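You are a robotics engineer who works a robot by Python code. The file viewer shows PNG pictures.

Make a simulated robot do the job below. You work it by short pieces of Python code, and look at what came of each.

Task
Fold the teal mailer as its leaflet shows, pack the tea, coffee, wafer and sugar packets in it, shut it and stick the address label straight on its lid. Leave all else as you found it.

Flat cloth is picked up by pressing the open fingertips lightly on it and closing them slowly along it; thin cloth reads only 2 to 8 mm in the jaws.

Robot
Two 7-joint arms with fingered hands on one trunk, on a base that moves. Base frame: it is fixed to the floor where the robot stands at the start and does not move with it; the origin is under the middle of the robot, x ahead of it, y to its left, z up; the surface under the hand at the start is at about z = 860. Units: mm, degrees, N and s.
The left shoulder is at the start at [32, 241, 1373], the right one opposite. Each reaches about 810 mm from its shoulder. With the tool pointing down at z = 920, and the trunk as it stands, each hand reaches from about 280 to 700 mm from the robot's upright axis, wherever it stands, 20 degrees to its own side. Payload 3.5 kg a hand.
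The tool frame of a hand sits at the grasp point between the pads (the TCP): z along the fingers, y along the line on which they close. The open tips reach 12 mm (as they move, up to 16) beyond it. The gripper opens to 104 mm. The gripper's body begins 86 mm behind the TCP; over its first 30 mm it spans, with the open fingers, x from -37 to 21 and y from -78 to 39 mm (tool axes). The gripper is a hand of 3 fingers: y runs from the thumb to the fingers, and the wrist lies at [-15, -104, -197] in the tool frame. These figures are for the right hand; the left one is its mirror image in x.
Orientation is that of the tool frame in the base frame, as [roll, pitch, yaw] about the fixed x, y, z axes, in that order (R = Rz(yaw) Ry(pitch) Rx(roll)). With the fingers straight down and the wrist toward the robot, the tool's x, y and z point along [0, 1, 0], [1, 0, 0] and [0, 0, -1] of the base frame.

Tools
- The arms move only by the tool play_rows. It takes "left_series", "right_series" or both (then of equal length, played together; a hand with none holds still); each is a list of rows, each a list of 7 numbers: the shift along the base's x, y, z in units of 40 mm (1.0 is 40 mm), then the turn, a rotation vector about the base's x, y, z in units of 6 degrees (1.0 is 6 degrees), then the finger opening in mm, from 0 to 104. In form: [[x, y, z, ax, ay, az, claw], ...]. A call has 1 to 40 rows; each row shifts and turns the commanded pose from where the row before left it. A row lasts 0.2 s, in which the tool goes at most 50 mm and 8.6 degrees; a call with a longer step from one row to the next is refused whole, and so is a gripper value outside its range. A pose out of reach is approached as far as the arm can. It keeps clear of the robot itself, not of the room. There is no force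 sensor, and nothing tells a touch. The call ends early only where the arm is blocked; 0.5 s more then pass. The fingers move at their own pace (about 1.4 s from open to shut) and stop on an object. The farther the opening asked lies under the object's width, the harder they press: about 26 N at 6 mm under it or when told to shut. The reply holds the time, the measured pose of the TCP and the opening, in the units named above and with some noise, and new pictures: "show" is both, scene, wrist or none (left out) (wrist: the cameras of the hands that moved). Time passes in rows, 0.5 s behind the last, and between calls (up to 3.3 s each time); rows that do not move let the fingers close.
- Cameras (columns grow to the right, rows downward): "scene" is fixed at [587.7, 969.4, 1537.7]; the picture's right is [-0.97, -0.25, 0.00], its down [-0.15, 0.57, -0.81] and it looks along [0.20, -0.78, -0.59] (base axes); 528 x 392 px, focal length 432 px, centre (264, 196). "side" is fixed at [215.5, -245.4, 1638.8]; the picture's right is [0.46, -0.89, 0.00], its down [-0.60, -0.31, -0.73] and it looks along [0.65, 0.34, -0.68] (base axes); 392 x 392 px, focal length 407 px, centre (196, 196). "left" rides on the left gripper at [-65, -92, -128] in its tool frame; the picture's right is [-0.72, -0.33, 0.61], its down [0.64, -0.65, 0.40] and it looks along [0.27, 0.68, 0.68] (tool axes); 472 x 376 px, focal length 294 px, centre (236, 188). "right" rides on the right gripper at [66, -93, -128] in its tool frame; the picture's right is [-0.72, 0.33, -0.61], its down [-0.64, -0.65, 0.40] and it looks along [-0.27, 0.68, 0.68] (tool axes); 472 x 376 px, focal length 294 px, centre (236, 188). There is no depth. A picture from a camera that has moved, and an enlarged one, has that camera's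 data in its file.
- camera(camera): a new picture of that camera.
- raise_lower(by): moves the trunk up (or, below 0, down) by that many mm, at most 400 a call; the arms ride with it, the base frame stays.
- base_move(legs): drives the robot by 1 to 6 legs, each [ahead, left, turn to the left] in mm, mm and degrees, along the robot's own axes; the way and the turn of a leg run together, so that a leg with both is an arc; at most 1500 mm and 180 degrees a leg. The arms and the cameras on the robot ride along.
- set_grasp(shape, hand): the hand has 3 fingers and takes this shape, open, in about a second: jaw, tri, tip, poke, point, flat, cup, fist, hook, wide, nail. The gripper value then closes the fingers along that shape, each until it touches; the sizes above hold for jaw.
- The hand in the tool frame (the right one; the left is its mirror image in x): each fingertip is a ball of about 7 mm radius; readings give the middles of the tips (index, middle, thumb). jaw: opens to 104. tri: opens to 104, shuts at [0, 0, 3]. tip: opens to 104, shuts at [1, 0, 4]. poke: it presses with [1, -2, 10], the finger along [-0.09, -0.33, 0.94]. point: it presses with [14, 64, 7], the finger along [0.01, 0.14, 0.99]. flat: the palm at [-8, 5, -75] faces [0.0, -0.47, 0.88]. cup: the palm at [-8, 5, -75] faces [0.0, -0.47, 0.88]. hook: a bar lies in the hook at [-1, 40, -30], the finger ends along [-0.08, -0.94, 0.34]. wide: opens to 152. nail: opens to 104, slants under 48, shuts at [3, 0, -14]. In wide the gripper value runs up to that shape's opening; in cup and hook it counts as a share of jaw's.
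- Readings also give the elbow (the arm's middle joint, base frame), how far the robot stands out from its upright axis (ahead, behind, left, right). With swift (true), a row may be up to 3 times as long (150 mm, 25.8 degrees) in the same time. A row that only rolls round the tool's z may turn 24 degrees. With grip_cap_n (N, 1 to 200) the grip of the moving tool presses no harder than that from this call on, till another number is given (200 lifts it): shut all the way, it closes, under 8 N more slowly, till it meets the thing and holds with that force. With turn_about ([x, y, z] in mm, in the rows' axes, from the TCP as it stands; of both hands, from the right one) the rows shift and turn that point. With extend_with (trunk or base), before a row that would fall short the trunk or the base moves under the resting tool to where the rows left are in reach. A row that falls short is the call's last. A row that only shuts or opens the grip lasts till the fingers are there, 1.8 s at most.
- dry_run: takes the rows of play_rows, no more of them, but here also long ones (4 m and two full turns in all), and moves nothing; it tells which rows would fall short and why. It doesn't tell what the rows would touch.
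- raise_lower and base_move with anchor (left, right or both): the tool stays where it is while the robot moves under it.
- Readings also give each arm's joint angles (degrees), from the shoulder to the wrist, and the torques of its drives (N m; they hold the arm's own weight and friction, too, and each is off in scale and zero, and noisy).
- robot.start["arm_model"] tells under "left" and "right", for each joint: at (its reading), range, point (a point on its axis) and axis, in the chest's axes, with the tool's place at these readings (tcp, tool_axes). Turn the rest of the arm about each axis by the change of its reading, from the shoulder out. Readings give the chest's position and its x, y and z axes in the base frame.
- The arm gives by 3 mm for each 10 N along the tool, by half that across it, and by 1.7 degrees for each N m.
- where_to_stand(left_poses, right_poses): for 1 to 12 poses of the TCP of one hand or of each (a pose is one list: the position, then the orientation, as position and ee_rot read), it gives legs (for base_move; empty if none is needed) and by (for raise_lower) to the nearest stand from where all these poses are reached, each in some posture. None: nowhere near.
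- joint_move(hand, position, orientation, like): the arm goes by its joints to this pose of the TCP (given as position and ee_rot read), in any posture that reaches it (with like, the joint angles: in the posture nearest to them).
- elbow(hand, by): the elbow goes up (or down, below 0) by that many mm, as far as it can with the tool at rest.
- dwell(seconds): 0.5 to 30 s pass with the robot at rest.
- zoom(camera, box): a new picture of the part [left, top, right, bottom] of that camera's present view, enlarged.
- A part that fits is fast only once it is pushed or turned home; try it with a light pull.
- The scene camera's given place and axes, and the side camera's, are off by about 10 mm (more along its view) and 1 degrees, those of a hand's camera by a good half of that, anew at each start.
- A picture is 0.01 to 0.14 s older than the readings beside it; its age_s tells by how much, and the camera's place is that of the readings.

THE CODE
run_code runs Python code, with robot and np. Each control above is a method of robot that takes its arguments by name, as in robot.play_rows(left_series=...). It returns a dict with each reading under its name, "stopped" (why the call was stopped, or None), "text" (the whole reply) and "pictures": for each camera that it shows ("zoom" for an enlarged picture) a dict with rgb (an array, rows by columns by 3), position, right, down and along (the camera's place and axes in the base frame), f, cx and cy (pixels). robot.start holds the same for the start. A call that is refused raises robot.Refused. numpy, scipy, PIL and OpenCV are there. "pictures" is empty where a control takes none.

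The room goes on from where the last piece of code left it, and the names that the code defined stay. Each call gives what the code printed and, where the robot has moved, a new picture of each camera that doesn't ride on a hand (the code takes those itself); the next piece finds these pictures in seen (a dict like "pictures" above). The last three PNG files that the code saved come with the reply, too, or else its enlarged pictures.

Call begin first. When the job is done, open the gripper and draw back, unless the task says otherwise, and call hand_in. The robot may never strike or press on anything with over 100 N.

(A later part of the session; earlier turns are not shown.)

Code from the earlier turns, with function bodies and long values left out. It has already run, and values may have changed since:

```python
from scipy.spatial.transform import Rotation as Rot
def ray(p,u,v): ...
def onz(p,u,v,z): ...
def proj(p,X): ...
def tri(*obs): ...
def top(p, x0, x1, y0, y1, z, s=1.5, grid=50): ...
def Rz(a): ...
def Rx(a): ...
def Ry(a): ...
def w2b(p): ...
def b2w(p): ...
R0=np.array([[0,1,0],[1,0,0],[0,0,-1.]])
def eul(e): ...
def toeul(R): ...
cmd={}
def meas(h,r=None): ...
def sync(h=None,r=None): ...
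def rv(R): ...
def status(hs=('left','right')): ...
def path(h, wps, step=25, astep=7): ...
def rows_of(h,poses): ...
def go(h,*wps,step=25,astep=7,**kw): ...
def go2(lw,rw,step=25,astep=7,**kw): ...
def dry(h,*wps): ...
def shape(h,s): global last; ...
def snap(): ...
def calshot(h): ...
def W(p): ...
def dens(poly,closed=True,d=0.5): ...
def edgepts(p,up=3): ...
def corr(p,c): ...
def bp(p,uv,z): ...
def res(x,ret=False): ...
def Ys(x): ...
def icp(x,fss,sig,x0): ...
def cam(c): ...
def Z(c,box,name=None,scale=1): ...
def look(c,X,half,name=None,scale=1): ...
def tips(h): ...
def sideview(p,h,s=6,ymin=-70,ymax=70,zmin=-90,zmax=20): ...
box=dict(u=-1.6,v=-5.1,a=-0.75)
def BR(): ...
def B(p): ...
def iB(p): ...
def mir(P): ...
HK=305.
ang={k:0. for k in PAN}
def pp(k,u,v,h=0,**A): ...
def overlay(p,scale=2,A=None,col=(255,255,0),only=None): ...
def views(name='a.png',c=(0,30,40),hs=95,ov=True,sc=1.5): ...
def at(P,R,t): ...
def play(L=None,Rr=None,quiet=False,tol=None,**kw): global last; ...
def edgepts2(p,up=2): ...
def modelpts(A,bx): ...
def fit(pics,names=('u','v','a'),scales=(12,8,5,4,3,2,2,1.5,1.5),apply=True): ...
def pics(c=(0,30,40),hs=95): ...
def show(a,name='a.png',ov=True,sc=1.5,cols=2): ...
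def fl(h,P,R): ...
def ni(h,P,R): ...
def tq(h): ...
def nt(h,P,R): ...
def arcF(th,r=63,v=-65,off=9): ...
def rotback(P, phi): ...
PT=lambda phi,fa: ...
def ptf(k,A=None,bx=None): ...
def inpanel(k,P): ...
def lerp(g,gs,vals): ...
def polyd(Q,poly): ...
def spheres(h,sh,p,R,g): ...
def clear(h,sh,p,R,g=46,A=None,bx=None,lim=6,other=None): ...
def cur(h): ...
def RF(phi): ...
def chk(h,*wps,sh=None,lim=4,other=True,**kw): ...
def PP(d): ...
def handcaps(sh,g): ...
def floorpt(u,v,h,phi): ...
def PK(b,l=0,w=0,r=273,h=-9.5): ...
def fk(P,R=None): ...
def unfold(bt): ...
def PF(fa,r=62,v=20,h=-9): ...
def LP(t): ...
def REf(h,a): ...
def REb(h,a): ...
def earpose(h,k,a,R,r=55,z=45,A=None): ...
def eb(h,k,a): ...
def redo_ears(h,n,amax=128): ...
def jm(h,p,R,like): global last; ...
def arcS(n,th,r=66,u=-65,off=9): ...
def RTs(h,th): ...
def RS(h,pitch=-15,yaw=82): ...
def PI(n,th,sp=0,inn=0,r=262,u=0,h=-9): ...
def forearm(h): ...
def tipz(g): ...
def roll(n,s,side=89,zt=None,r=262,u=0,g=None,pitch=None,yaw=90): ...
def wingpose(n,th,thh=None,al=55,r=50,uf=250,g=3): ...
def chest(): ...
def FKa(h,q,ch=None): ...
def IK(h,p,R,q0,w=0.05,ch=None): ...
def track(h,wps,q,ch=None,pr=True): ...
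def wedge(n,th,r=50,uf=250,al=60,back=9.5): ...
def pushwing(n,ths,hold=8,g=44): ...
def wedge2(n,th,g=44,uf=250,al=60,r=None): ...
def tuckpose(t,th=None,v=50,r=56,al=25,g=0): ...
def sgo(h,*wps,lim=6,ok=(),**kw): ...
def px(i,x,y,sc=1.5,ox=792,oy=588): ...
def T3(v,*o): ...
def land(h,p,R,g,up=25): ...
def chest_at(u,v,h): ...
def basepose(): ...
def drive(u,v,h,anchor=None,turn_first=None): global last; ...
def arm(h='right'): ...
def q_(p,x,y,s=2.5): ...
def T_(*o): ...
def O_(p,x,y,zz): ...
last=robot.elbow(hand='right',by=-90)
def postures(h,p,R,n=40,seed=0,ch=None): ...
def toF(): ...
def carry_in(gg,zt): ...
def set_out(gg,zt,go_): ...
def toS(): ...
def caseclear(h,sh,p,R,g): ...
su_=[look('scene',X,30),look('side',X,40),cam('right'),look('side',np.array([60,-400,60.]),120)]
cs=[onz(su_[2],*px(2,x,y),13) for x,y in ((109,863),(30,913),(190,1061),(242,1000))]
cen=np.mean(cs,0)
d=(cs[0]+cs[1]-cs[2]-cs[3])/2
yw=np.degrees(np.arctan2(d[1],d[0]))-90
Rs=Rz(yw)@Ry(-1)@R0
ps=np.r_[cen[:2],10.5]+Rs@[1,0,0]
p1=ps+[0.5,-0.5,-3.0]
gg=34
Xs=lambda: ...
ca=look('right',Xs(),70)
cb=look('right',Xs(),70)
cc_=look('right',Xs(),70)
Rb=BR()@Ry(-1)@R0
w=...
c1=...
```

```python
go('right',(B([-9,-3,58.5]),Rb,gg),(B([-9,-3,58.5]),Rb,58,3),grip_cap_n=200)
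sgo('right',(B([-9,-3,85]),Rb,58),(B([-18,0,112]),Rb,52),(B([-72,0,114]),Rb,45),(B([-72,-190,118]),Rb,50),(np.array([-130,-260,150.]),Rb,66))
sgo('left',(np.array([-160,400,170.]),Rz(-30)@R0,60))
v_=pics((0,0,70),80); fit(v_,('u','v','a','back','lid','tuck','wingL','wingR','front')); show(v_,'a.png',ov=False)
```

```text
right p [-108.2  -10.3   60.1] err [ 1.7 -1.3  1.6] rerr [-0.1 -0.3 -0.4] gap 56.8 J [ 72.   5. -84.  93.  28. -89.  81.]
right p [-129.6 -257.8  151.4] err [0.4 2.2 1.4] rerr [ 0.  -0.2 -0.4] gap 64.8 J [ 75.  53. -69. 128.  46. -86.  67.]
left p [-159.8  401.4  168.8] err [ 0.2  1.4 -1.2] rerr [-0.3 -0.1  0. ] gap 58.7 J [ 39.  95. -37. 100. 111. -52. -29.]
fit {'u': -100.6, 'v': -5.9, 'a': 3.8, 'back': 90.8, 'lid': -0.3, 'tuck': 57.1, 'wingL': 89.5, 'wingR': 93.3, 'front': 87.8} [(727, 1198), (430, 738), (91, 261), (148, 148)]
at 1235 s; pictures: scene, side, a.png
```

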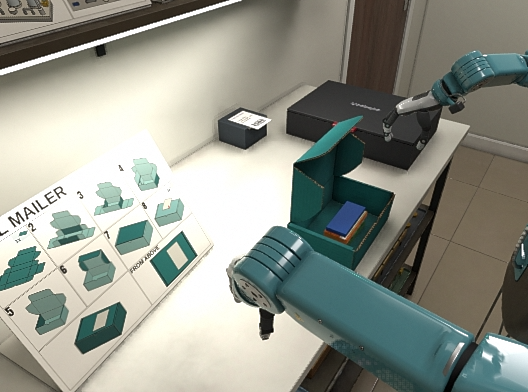

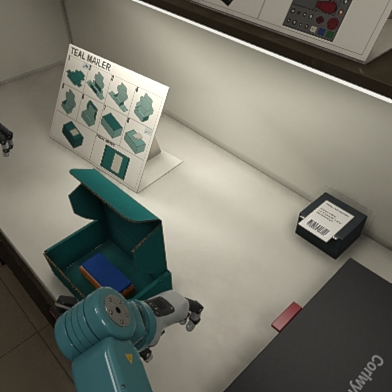

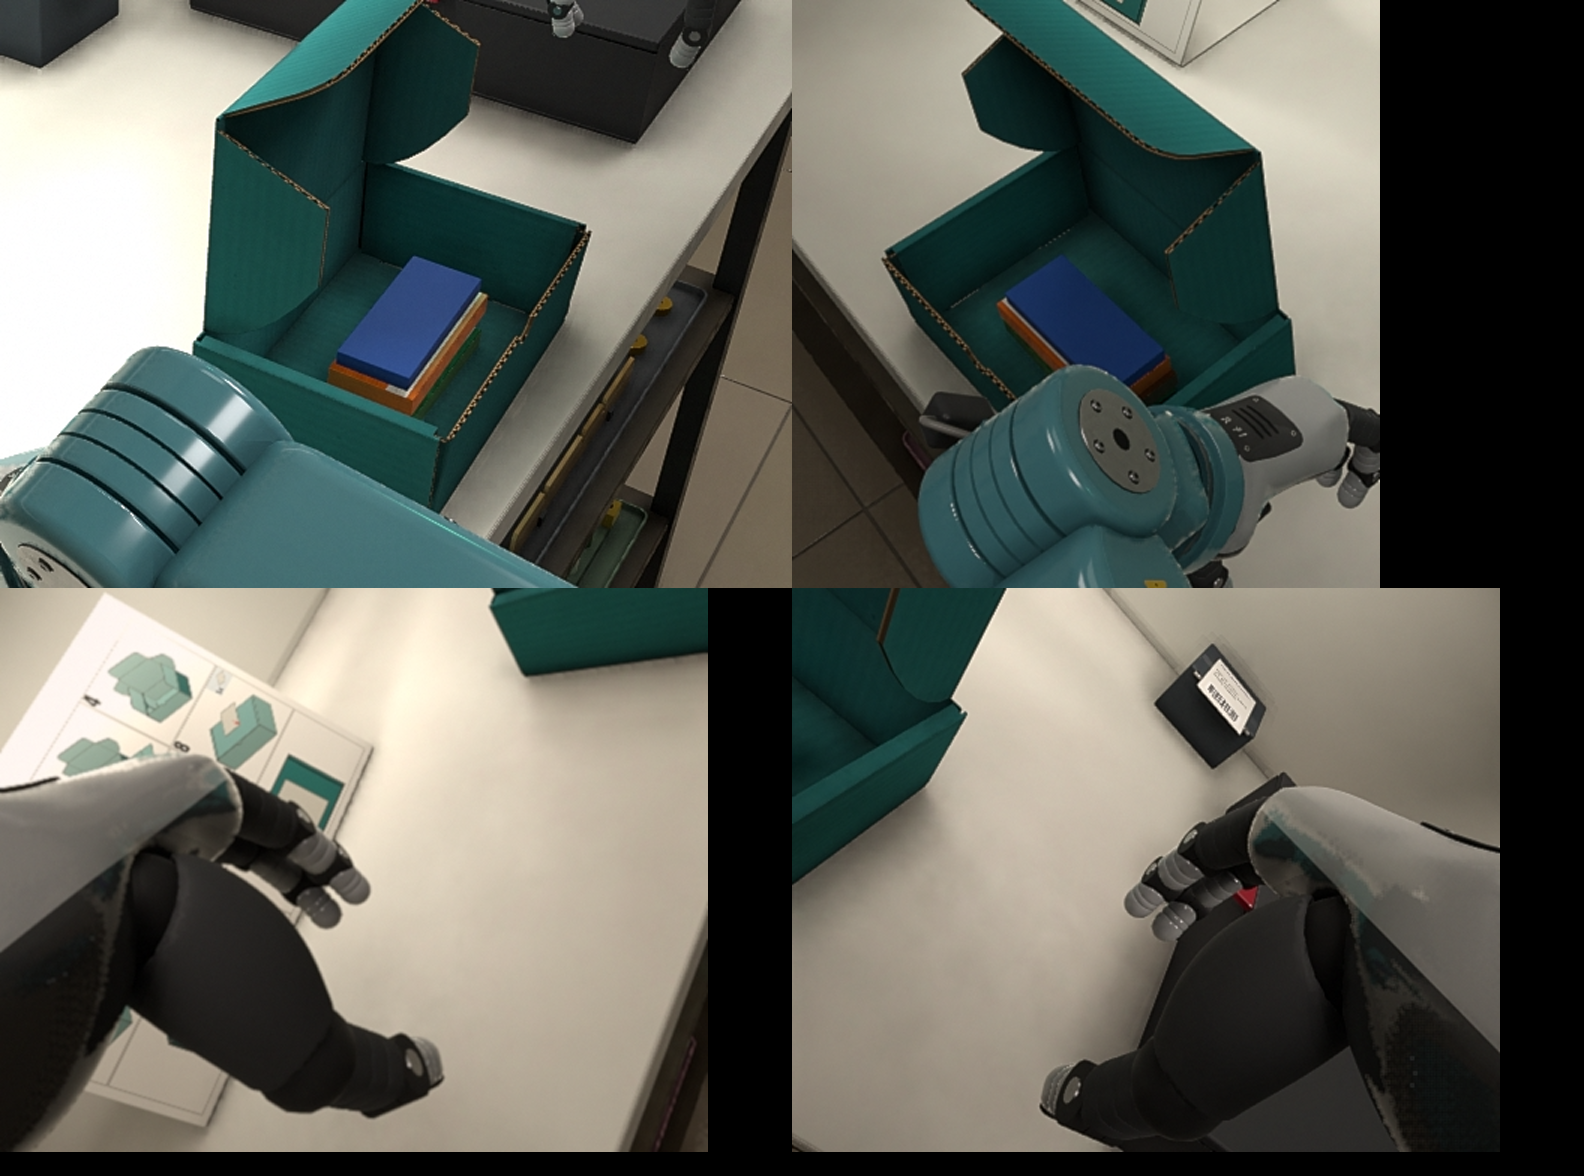

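```python
box.update(u=-100.9,v=-5.6,a=3.8); ang.update(back=90.3,lid=0.2)
def lidpose(lam,tau=None,s=40,r=48,v=-15,g=None,pitch=None):
    L=lam-(ang['back']-90)
    Pf=pp('lid',HK-s,v,-8.5,lid=L)
    if tau is not None:
        Pt=pp('tuck',HK+r,v,-8.5,lid=L,tuck=tau); d=BR().T@(Pf-Pt)
        g=np.linalg.norm(d)-14; pitch=-np.degrees(np.arctan2(d[2],d[0]))
    R=BR()@Ry(pitch)@R0
    return (at(Pf,R,[0,g/2+7,3.5]),R,float(g))
PA=[(0,dict(s=22,g=100,pitch=12)),(12,dict(s=24,g=100,pitch=14)),(24,dict(s=28,g=96,pitch=16)),(35,dict(s=33,g=86,pitch=18)),(45,dict(s=38,g=76,pitch=20))]
PB=[(46,60,39),(48,72,40),(51,84,41),(54,95,42),(57,104,43),(62,104,43),(66,103,43)]
Rh=BR()@Ry(-3)@Rx(42)@R0
def holdpose(dz=0,dv=0,g=90): 
    return (at(B([0,-116+dv,90+dz]),Rh,[3,0,3]),Rh,g)
hp=holdpose(); print('hold',[iB(hp[0]+Rh@np.array(t)) for t in ([6,52,3.5],[-11,52,4],[0,-52,2.5])])
for lam,k in PA:
    q=lidpose(lam,**k); A={'lid':lam,'tuck':57}
    print(lam,iB(q[0]),clear('left','jaw',*q,A=A,lim=10,other=('right','jaw',*hp)), {k:v for k,v in clear('right','jaw',*hp,A=A,lim=5).items() if 'wing' in k or 'lid' in k})
for lam,tau,s in PB:
    q=lidpose(lam,tau,s); A={'lid':lam,'tuck':tau}
    print(lam,tau,iB(q[0]),round(q[2]),rv(BR().T@q[1]@R0.T).round(0),'tip',iB(pp('tuck',378,0,0,**A)),clear('left','jaw',*q,A=A,lim=8,other=('right','jaw',*hp)))
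print(clear('right','jaw',*hp,lim=5))
ws=[lidpose(l,**k) for l,k in PA]+[lidpose(*x) for x in PB]
track('left',ws,[60,30,-70,100,40,-70,70]); track('right',[hp],last['right_joint angles']);
```

```text
hold [array([  51.8, -113.4,   94.4]), array([  52.5, -125.7,   82.6]), array([ -51.8, -118.6,   85.6])]
0 [ 30.6 -15.  222.3] {'middletip/lid': 1, 'indextip/lid': 1} {'indextip/wingR': 0}
12 [  5.2 -15.  221.2] {'middletip/lid': 1, 'indextip/lid': 1} {'indextip/wingR': 0}
24 [-15.9 -15.  212.6] {'middletip/lid': 1, 'indextip/lid': 1, 'thumbtip/tuck': 5} {'indextip/wingR': 0}
35 [-28.4 -15.  198.9] {'middletip/lid': 1, 'indextip/lid': 1, 'thumbtip/tuck': 5} {'indextip/lid': 4, 'indextip/wingR': -1}
45 [-35.8 -15.  183.5] {'middletip/lid': 1, 'indextip/lid': 1} {'indextip/lid': 2, 'indextip/wingR': -1}
46 60 [-36.  -15.  174.2] 70 [ 0. 11.  0.] tip [-100.    -0.   162.8] {'middletip/lid': 1, 'indextip/lid': 1, 'thumbtip/tuck': 2}
48 72 [-37.9 -15.  165. ] 67 [ 0.  3. -0.] tip [-96.4  -0.  142.6] {'middletip/lid': 1, 'indextip/lid': 1, 'thumbtip/tuck': 2}
51 84 [-39.7 -15.  154.1] 64 [-0. -6.  0.] tip [-89.8   0.  121.6] {'middletip/lid': 1, 'indextip/lid': 1, 'thumbtip/tuck': 2}
54 95 [-40.1 -15.  144.1] 59 [  0. -15.   0.] tip [-80.4   0.  104.6] {'middletip/lid': 1, 'indextip/lid': 1, 'thumbtip/tuck': 1}
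57 104 [-39.9 -15.  135.4] 56 [  0. -22.   0.] tip [-70.9   0.   91.8] {'middletip/lid': 1, 'indextip/lid': 1, 'thumbtip/tuck': 1}
62 104 [-44.1 -15.  125. ] 56 [  0. -27.   0.] tip [-71.2   0.   78.9] {'middletip/lid': 1, 'indextip/lid': 1, 'thumbtip/tuck': 1}
66 103 [-47.3 -15.  116.6] 56 [ -0. -31.   0.] tip [-72.   -0.   68.8] {'middletip/lid': 1, 'indextip/lid': 1, 'thumbtip/tuck': 1}
{'thumbtip/feR': 3, 'middletip/sideR': 0, 'thumbtip/sideR': -3, 'middletip/spineR': 0, 'indextip/spineR': 5, 'thumbtip/spineR': -3, 'indextip/inR': 5, 'thumbtip/inR': 1, 'indextip/wingR': 0}
[ 94.  18. -73.  90.  63. -99.  70.] 0.1 elbow [-243.  238.  360.]
[ 98.  20. -78.  95.  70. -97.  75.] 0.0 elbow [-245.  247.  377.]
[ 99.  21. -81.  99.  73. -96.  79.] 0.0 elbow [-247.  253.  382.]
[ 98.  22. -82. 100.  74. -95.  81.] 0.0 elbow [-247.  255.  378.]
[ 96.  22. -83. 101.  75. -95.  81.] 0.0 elbow [-247.  256.  369.]
[ 96.  23. -85. 109.  65. -94.  88.] 0.0 elbow [-249.  263.  366.]
[ 95.  24. -89. 116.  55. -95.  94.] 0.0 elbow [-250.  265.  361.]
[ 96.  23. -95. 122.  45. -96. 103.] 0.0 elbow [-249.  262.  360.]
[  98.   21. -104.  126.   35.  -97.  112.] 0.0 elbow [-246.  251.  369.]
[ 103.   16. -114.  128.   29.  -99.  122.] 0.1 elbow [-241.  230.  385.]
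[ 107.    9. -124.  128.   27. -101.  134.] 0.1 elbow [-239.  196.  406.]
[ 109.    4. -130.  128.   27. -103.  141.] 0.1 elbow [-239.  170.  412.]
[ 52.  44. -63. 111.  41. -42.  76.] 0.1 elbow [-362. -500.  210.]
at 1235 s; pictures: none, as the robot has not moved
```

```python
last=robot.raise_lower(by=60); sync()
drive(-615,-20,0)
def align(a,b):
    a=np.array(a,float)/np.linalg.norm(a); b=np.array(b,float)/np.linalg.norm(b); c=np.cross(a,b); return Rot.from_rotvec(c/np.linalg.norm(c)*np.arcsin(np.linalg.norm(c))).as_matrix()
Rh=BR()@Rx(42)@R0@align([6,104,1],[0,1,0])
def holdpose(dz=0,dv=0,g=90): return (at(B([-3,-116.3+dv,90+dz]),Rh,[3,0,3]),Rh,g)
hp=holdpose(); print('hold',[iB(hp[0]+Rh@np.array(t)) for t in ([6,52,3.5],[-11,52,4],[0,-52,2.5])],clear('right','jaw',*hp,lim=5))
track('left',ws[::3]+ws[-1:],[60,30,-70,100,40,-70,70]);
sgo('right',(hp[0]+[-20,-60,45],Rh,90),holdpose(14,-3)); sync('right')
go('right',holdpose(8),step=6)
v_=pics((0,-60,90),60); fit(v_,('u','v','a'),apply=False); show(v_,'a.png'); print([iB(x) for x in tips('right')])
```

```text
base [-616.4  -22.6    0. ] stopped None L [-176.8  446.7  229.5] R [-147.2 -216.1  212.2]
hold [array([  49.1, -116.3,   90. ]), array([  48.1, -128.6,   78.3]), array([ -55.1, -116.3,   90. ])] {'middletip/sideR': 3, 'indextip/sideR': 0, 'thumbtip/sideR': 1, 'middletip/spineR': 3, 'indextip/spineR': 0, 'thumbtip/spineR': 1, 'indextip/inR': 2, 'thumbtip/inR': 3, 'indextip/wingR': 3}
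[ 82.   7. -69.  76.  50. -95.  65.] 0.1 elbow [-271.  226.  372.]
[ 81.  11. -74.  87.  58. -97.  74.] 0.0 elbow [-274.  244.  367.]
[ 77.  14. -82. 102.  40. -95.  86.] 0.0 elbow [-282.  260.  343.]
[  74.   13. -100.  110.    9.  -99.  102.] 0.1 elbow [-289.  257.  319.]
[  70.   11. -106.  109.   -4. -102.  106.] 0.1 elbow [-298.  249.  296.]
right p [ -95.2 -127.1  104.5] err [0.7 2.  0.3] rerr [-0.  -0.1  0.2] gap 90.0 J [ 34.  36. -39.  99.  53. -48.  49.]
right p [ -96.4 -127.4   97.1] err [-0.3 -1.3 -1.1] rerr [ 0.1 -0.1 -0.2] gap 90.0 J [ 33.  35. -39.  99.  51. -47.  50.]
fit {'u': -101.0, 'v': -7.1, 'a': 3.6} [(814, 1259), (346, 713), (108, 355), (231, 318)]
[array([  48.4, -117.7,   97.2]), array([  47.6, -129.7,   85.3]), array([ -56.7, -117.2,   96.3])]
at 1242 s; pictures: scene, side, a.png
```

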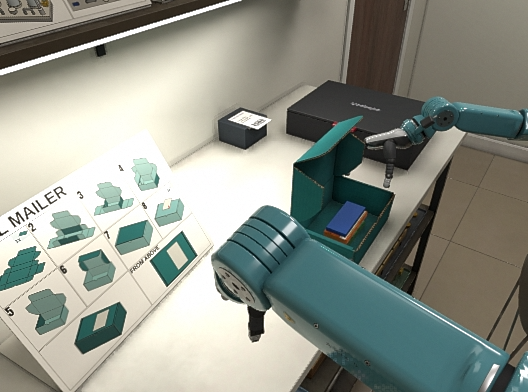

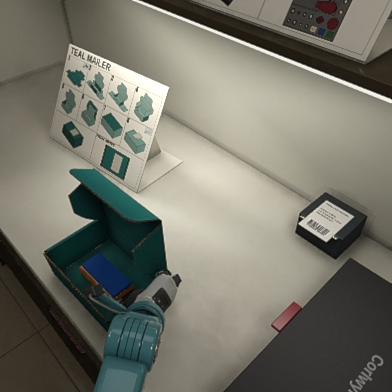

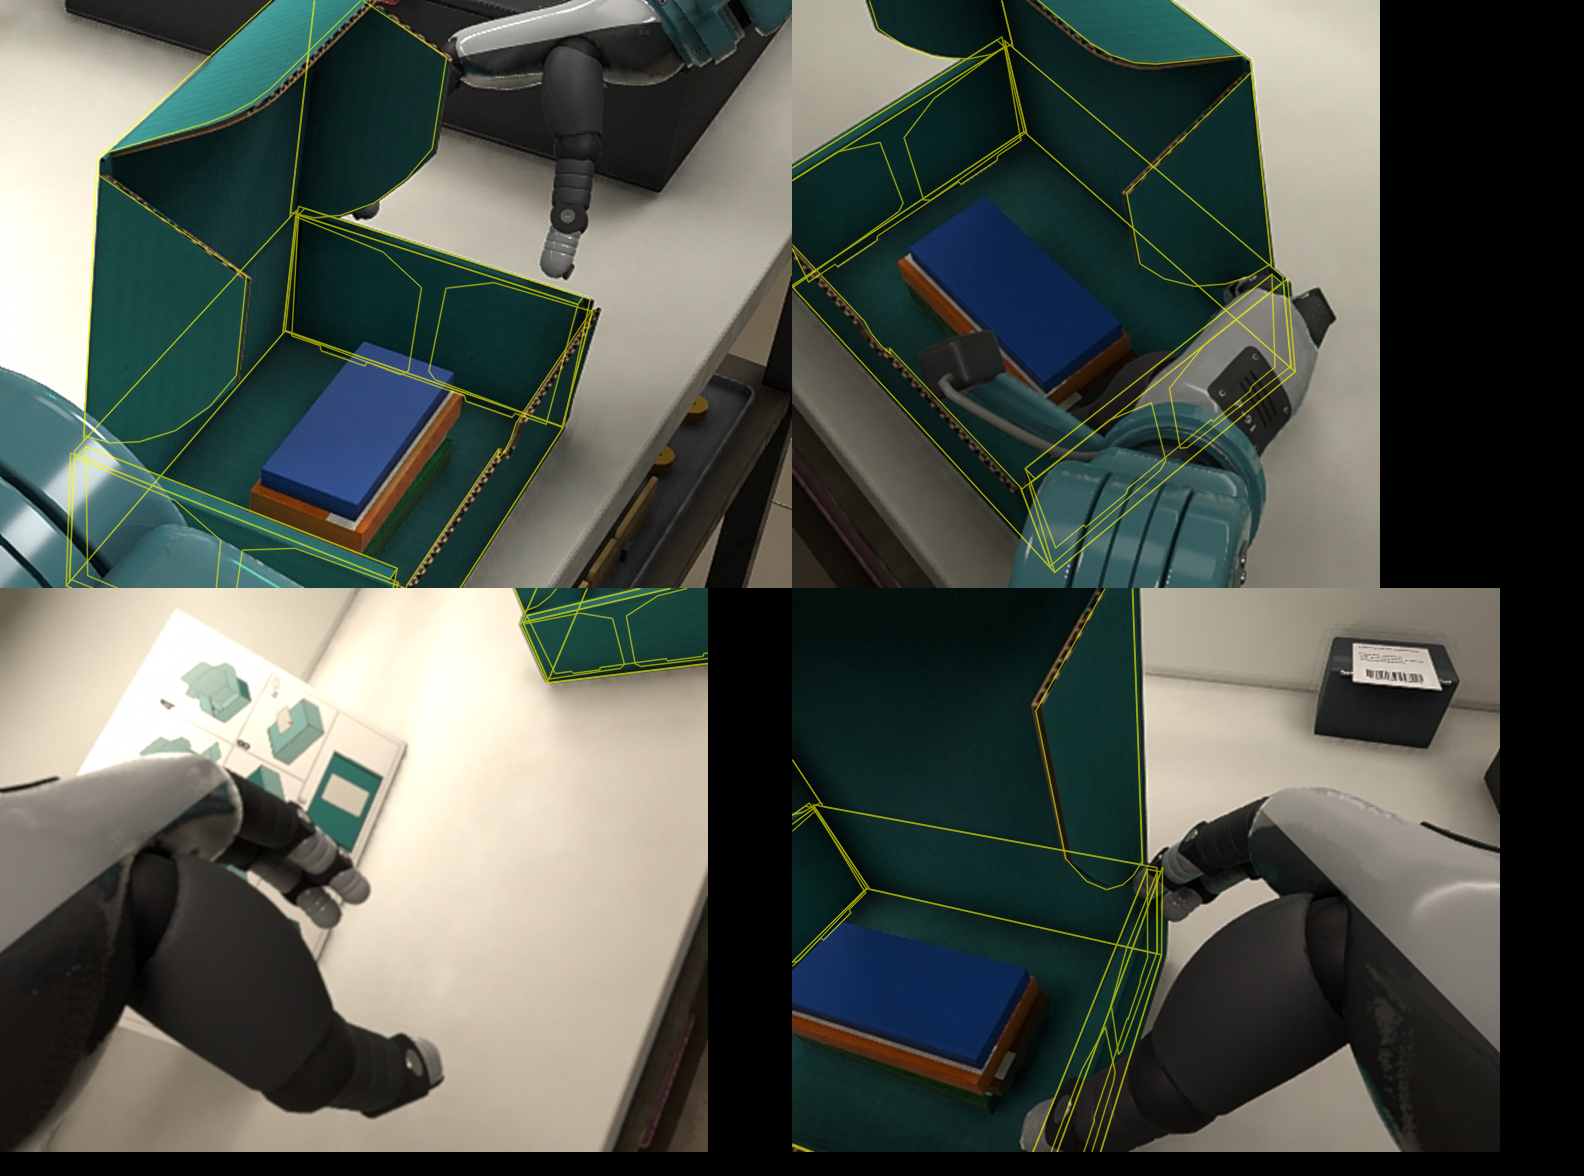

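```python
go('right',(*holdpose(-5,0.5),5)); print([iB(x) for x in tips('right')])
q0=lidpose(0,**PA[0][1]); off=BR()@[8,0,0]
sgo('left',(np.array([-120,250,290.]),Rz(-10)@R0,100),(q0[0]+off+[0,60,85],q0[1],100),(q0[0]+off+[0,0,70],q0[1],100)); sync('left')
sgo('left',(q0[0]+off,q0[1],100),step=12)
v_=pics((20,0,140),100); fit(v_,('u','v','a','back','lid','tuck','wingL','wingR')); show(v_,'a.png')
```

```text
right p [ -94.2 -127.9   89.3] err [ 1.9 -2.4  4.1] rerr [ 0.4  0.1 -0.3] gap 90.0 J [ 33.  35. -40.  97.  52. -46.  49.]
[array([  50.5, -118.5,   89.3]), array([  49.6, -130.4,   77.3]), array([ -55.4, -115.7,   90.4])]
left p [-62.  -19.1 289.7] err [-0.6 -1.1 -2.6] rerr [ 0.  -0.2  0. ] gap 95.0 J [ 90.   5. -68.  71.  55. -98.  62.]
left p [-59.8 -18.8 223.2] err [ 1.7 -0.8  0.9] rerr [ 0.  -0.2  0. ] gap 95.0 J [ 84.   7. -72.  73.  52. -93.  64.]
fit {'u': -100.7, 'v': -6.5, 'a': 3.3, 'back': 93.3, 'lid': -4.6, 'tuck': 58.1, 'wingL': 89.1, 'wingR': 90.9} [(498, 1423), (278, 694), (338, 680), (223, 337)]
at 1251 s; pictures: scene, side, a.png
```

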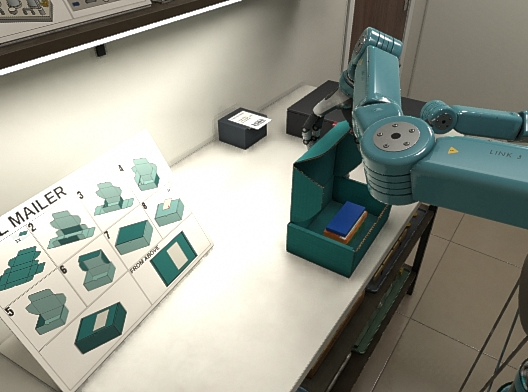

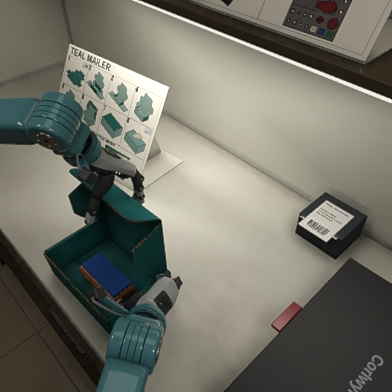

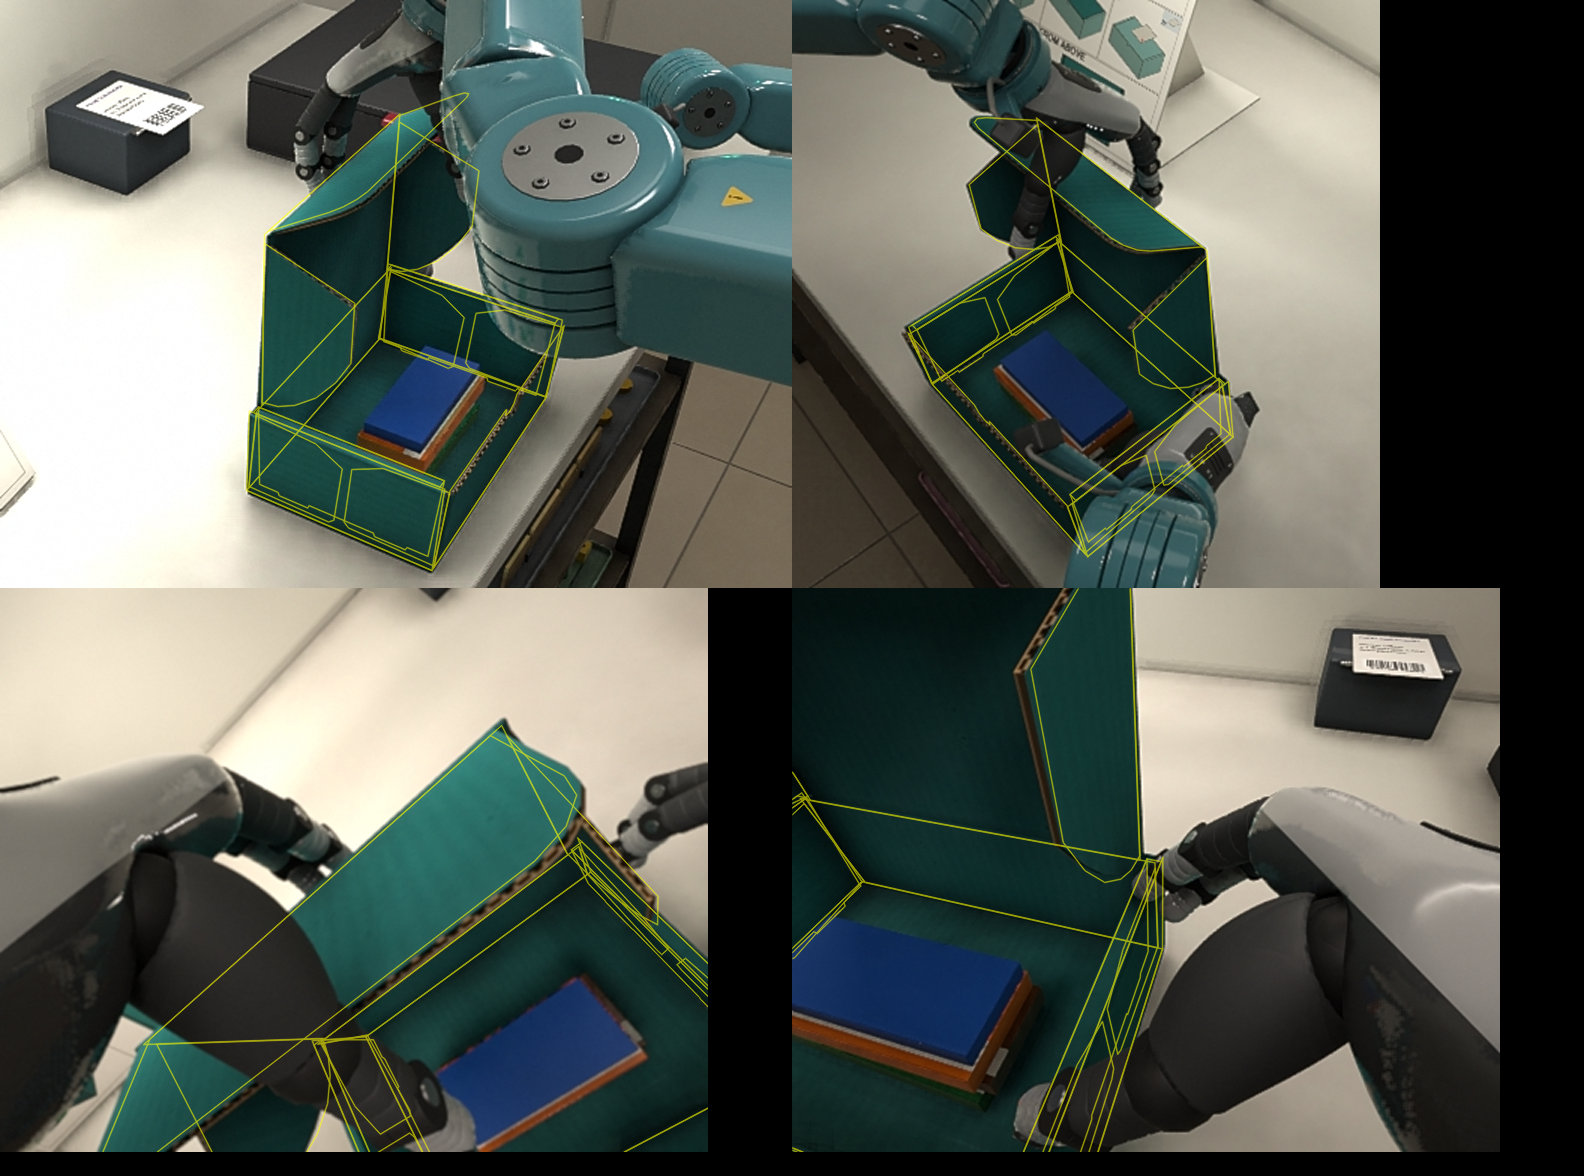

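```python
box.update(u=-100.9,v=-6.2,a=3.6); ang.update(back=90.3,lid=0.2,tuck=57.2,wingL=89.5,wingR=93.3)
go('left',lidpose(0,**PA[0][1]),lidpose(12,**PA[1][1]),lidpose(26,**PA[2][1]),step=7)
ang['lid']=25
v_=pics((20,0,130),90); b0=dict(box); fit(v_,('u','v','a','lid','tuck','wingL','wingR')); show(v_,'a.png')
show([look('scene',B([55,108,85]),18),look('side',B([55,108,85]),18),look('right',B([55,-108,85]),50),look('scene',B([55,-108,85]),18)],'b.png',ov=False)
```

```text
left p [-118.8  -19.7  213.4] err [0.9 2.7 2.3] rerr [0.2 0.1 0.1] gap 94.2 J [  81.   10.  -71.   86.   54. -100.   72.]
fit {'u': -103.5, 'v': -3.7, 'a': 4.8, 'lid': 25.7, 'tuck': 51.5, 'wingL': 94.0, 'wingR': 97.8} [(456, 1431), (199, 696), (157, 278), (241, 377)]
at 1253 s; pictures: scene, side, a.png, b.png
```

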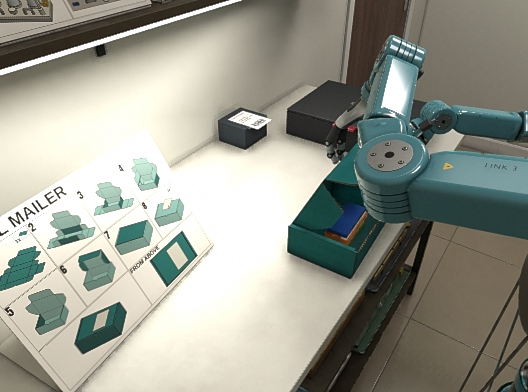

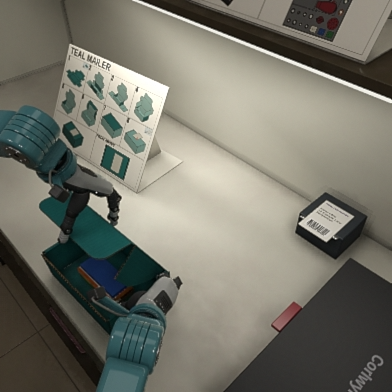

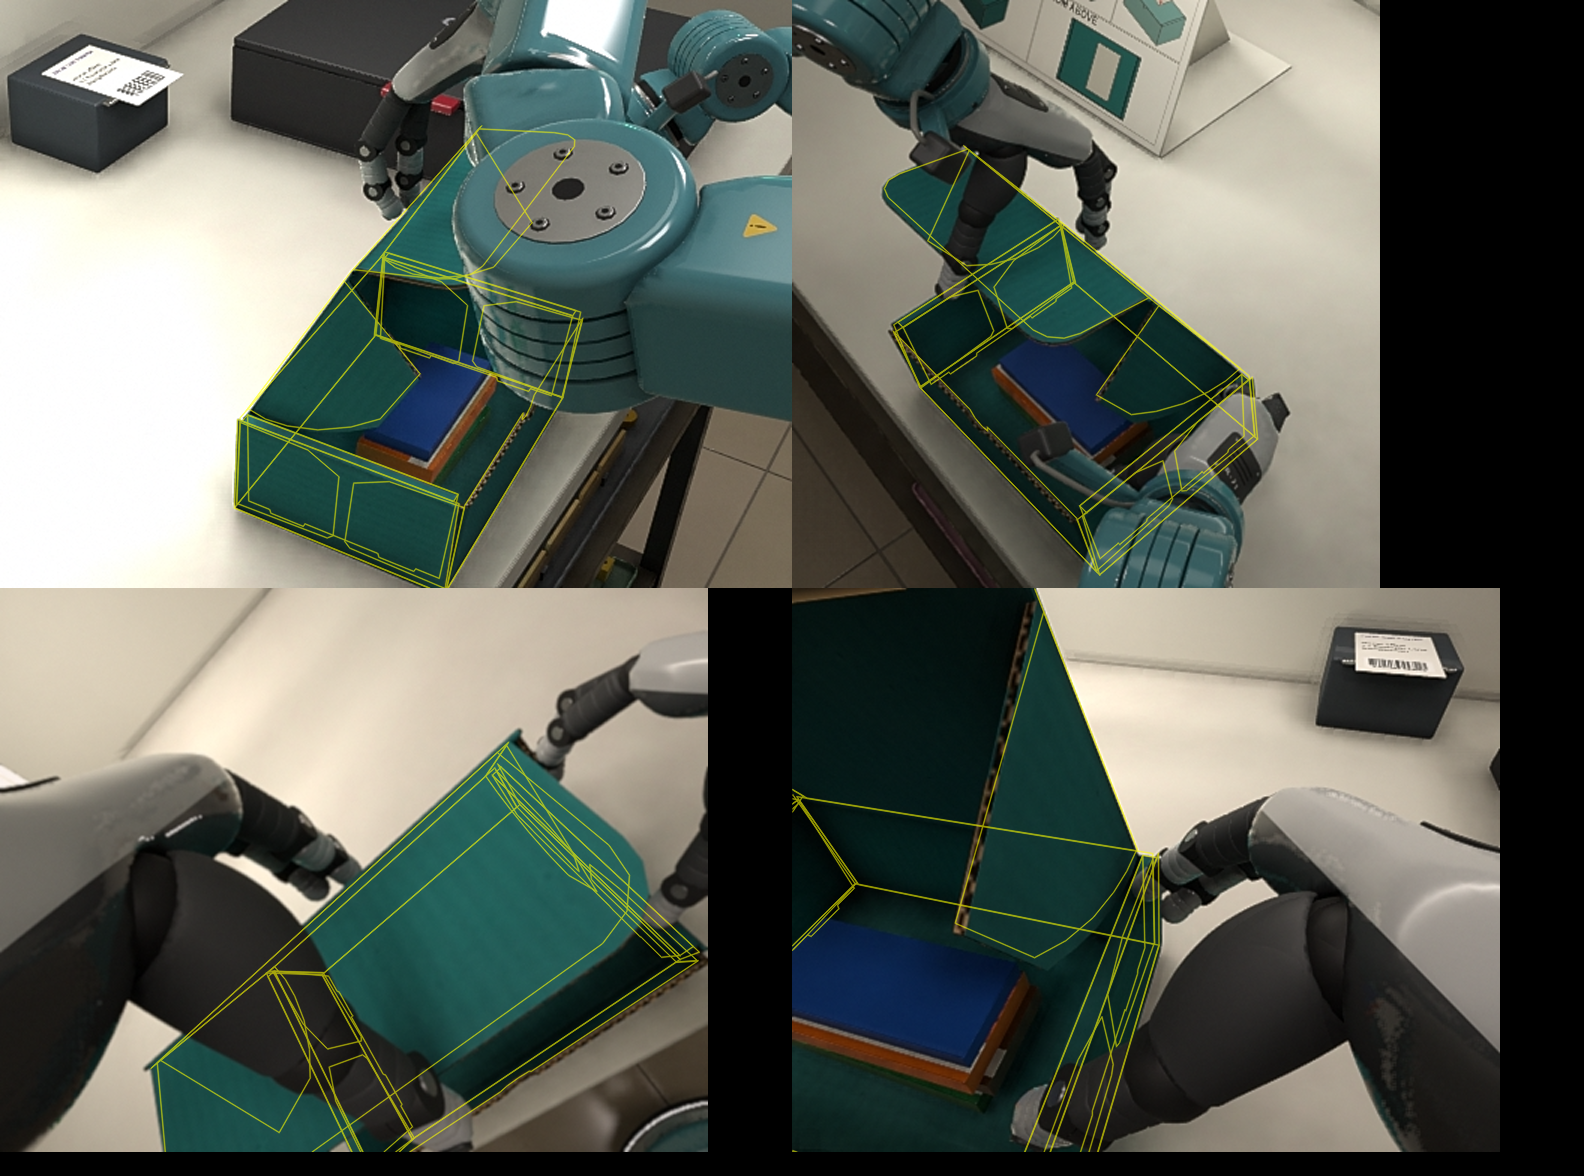

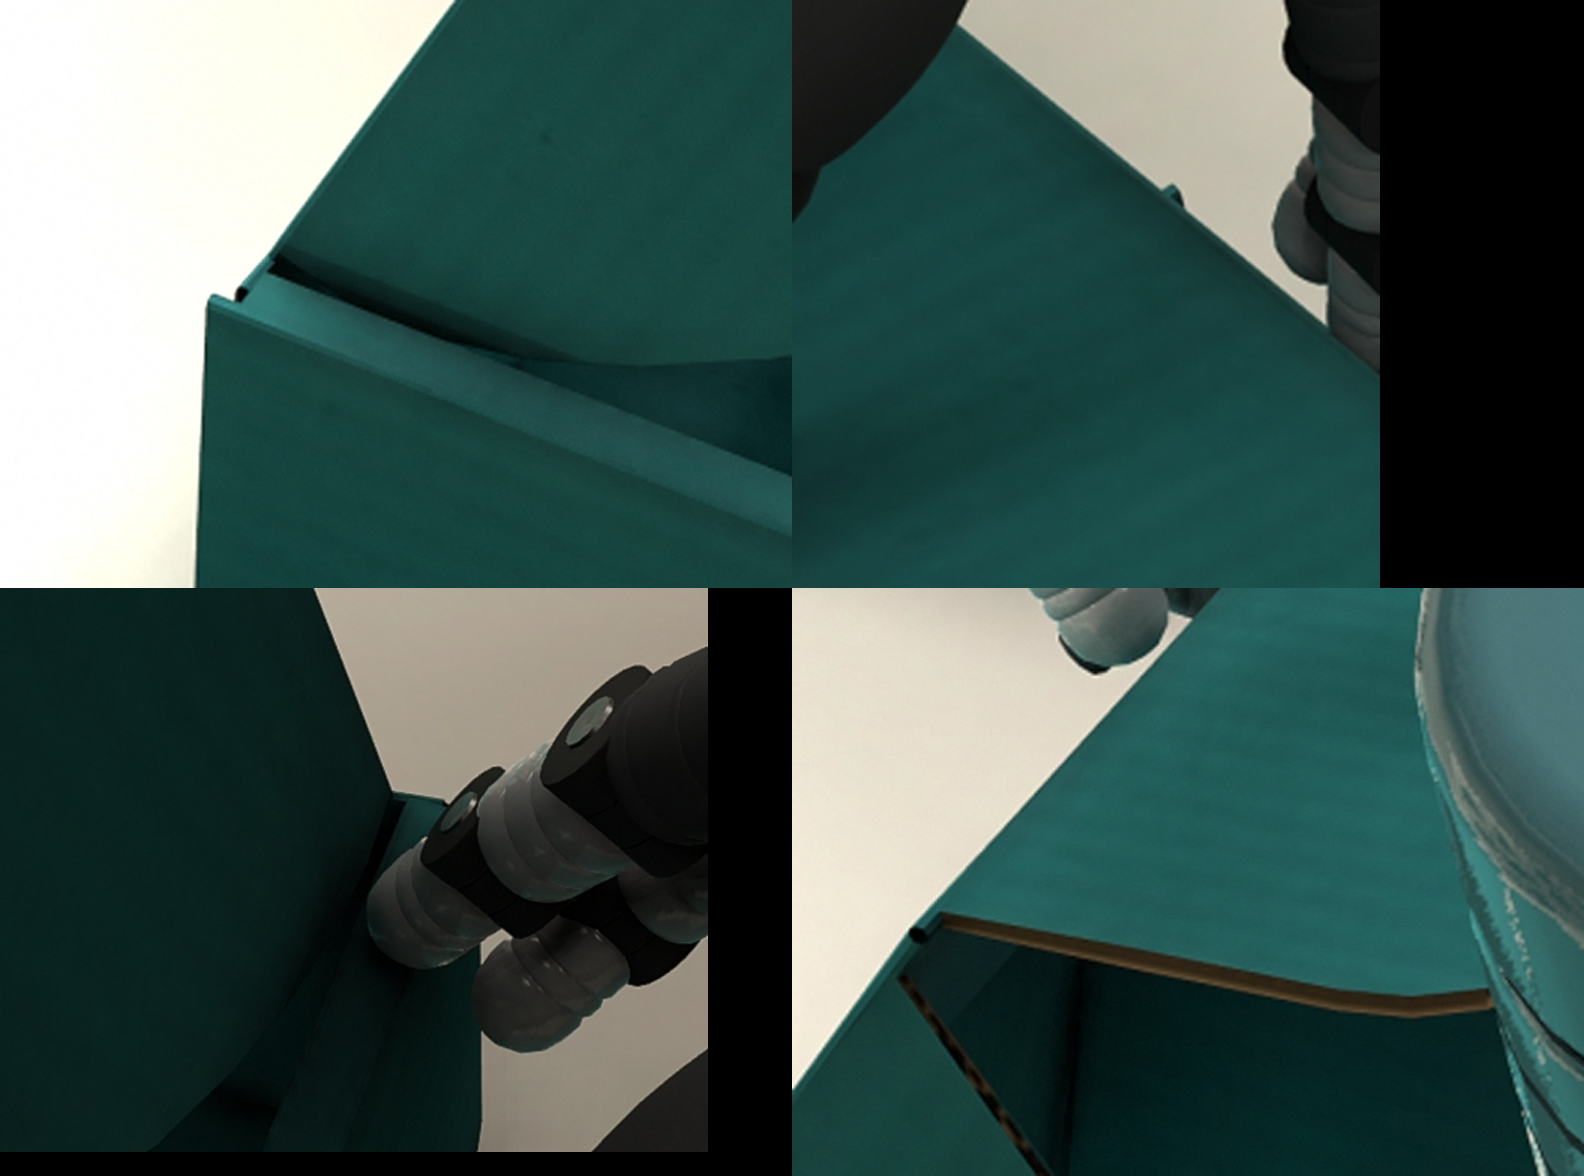

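```python
ang.update(tuck=57.2,wingL=90,wingR=93.5,lid=26)
fit(v_,('u','v','a','lid'),scales=(8,5,4,3,2,2))
go('left',lidpose(35,**PA[3][1]),lidpose(45,**PA[4][1]),step=7)
ang['lid']=44
v_=pics((0,0,120),85); fit(v_,('u','v','a','lid','tuck')); show(v_,'a.png'); print([iB(x) for x in tips('left')],[iB(x) for x in tips('right')])
```

```text
fit {'u': -103.7, 'v': -3.6, 'a': 4.7, 'lid': 25.5} [(454, 1431), (198, 696), (146, 278), (233, 377)]
left p [-136.7  -19.6  184.1] err [1.4 1.9 0.6] rerr [ 0.  -0.4 -0.1] gap 93.1 J [ 78.  11. -73.  88.  56. -98.  74.]
fit {'u': -106.0, 'v': -3.8, 'a': 4.8, 'lid': 42.4, 'tuck': 46.8} [(398, 1349), (155, 564), (190, 401), (229, 386)]
[array([ 12.9, -19.2, 163.2]), array([ 14.5,  -2.3, 162.3]), array([-76.7, -13.1, 194.1])] [array([  55.2, -119.1,   87.7]), array([  52.9, -132. ,   76.1]), array([ -51.6, -115.5,   89.5])]
at 1255 s; pictures: scene, side, a.png
```

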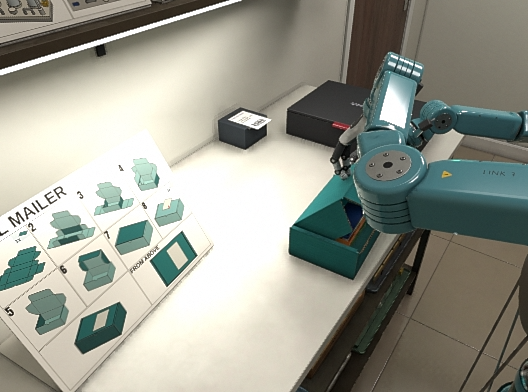

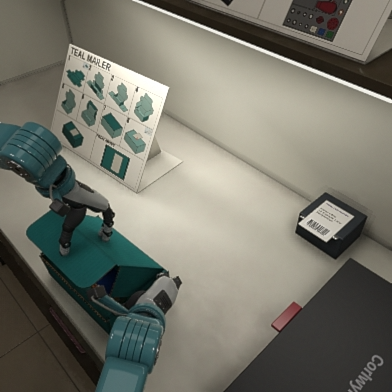

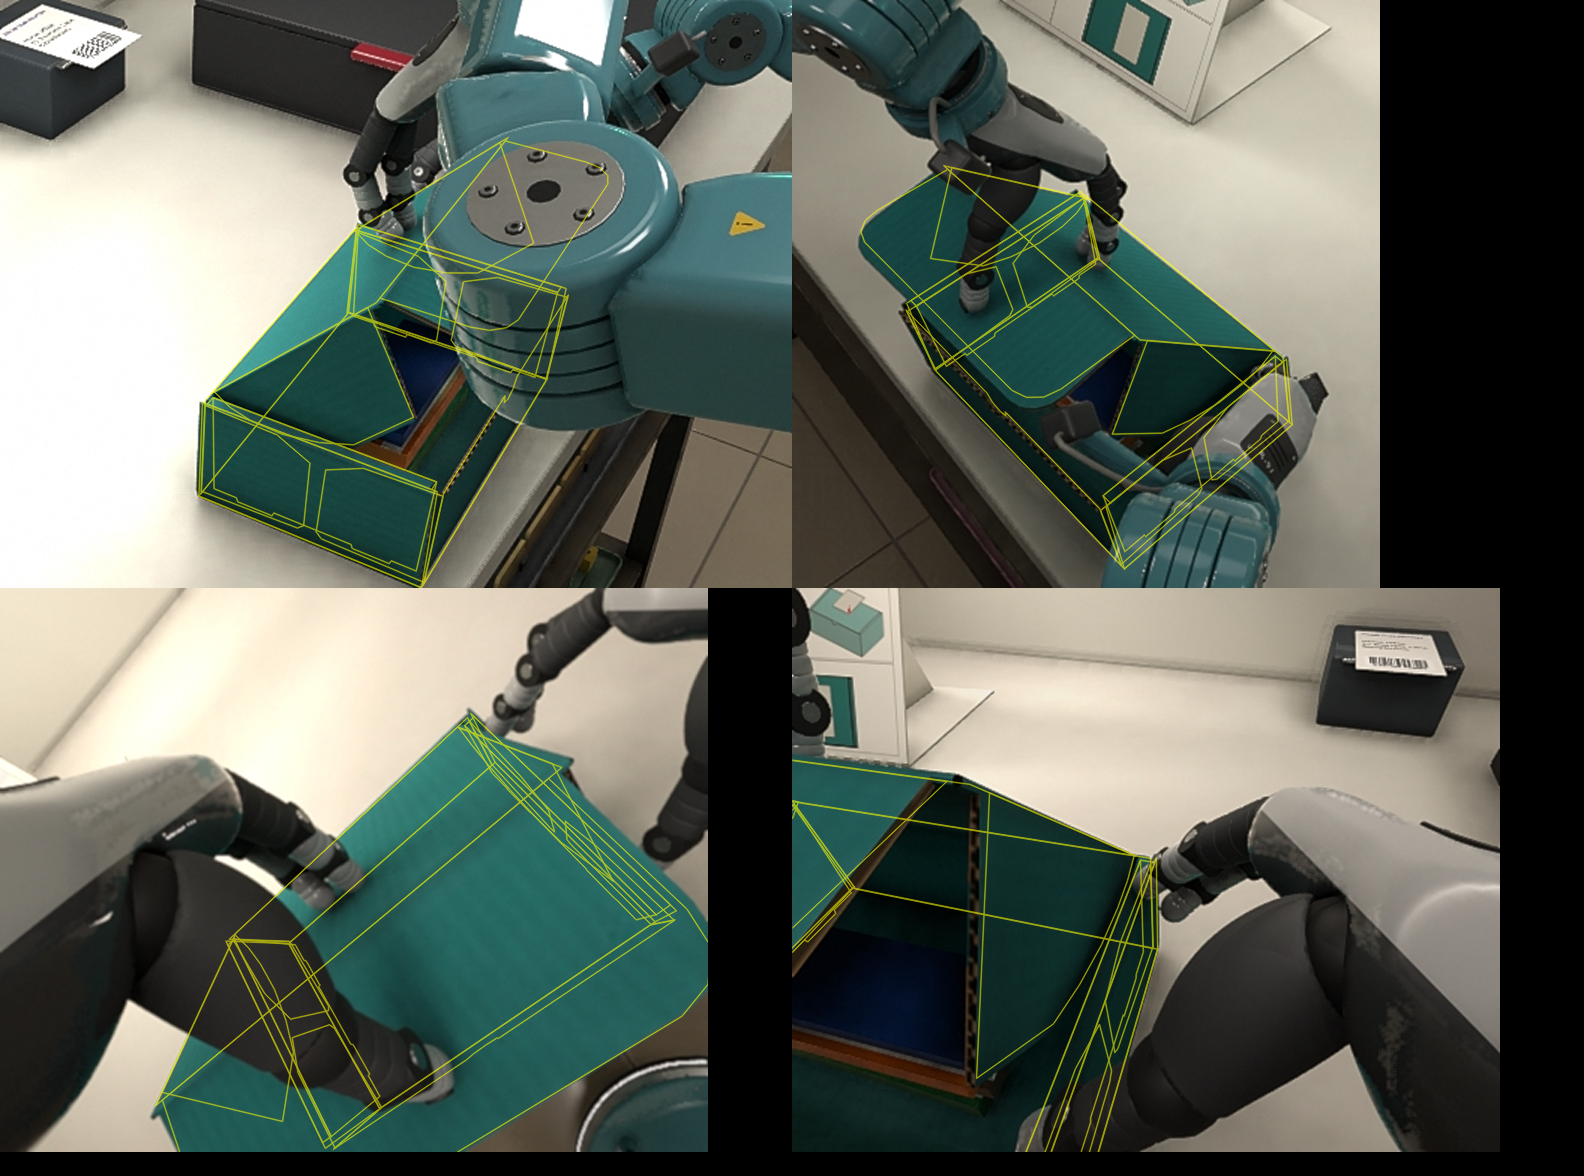

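```python
go('left',lidpose(35,s=33,g=90,pitch=18),lidpose(22,s=28,g=100,pitch=16),lidpose(12,s=24,g=100,pitch=14),step=9)
p,R,g=cmd['right']; go('right',(p+[0,0,16],R,g))
ang.update(lid=22,tuck=57,wingR=94)
v_=pics((0,0,120),85); fit(v_,('u','v','a','lid','tuck','wingR','wingL')); show(v_,'a.png')
sync('right')
Rh=BR()@Rx(36)@R0@align([6,104,1],[0,1,0])
def holdpose(dz=0,dv=0,g=90): return (at(B([-3,-114.6+dv,90+dz]),Rh,[3,0,3]),Rh,g)
go('right',(*holdpose(7),3)); print([iB(x) for x in tips('right')]); print(clear('right','jaw',*holdpose(),lim=6))
```

```text
left p [-97.5 -16.7 223. ] err [2.2 1.6 1.8] rerr [ 0.1  0.3 -0.1] gap 100.1 J [ 83.   9. -72.  82.  54. -98.  70.]
right p [ -97.6 -126.    99.2] err [-1.5 -0.4 -2. ] rerr [-0.  -0.1 -0.4] gap 90.0 J [ 33.  35. -39.  99.  51. -48.  50.]
fit {'u': -109.0, 'v': -1.5, 'a': 7.1, 'lid': 16.6, 'tuck': 61.0, 'wingR': 91.8, 'wingL': 92.4} [(585, 1393), (247, 550), (26, 405), (259, 357)]
right p [ -96.3 -120.    98.3] err [ 1.2 -0.3  0.6] rerr [-0.1  0.1  0.2] gap 89.2 J [ 37.  34. -42.  99.  50. -53.  48.]
[array([  50.5, -114.5,   96.9]), array([  48.6, -128.7,   86.9]), array([ -55. , -114.9,   97. ])]
{'middletip/sideR': 2, 'indextip/sideR': 1, 'thumbtip/sideR': 2, 'middletip/spineR': 3, 'indextip/spineR': 0, 'thumbtip/spineR': 1, 'indextip/inR': 1, 'thumbtip/inR': 2, 'indextip/wingR': 0}
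at 1260 s; pictures: scene, side, a.png
```

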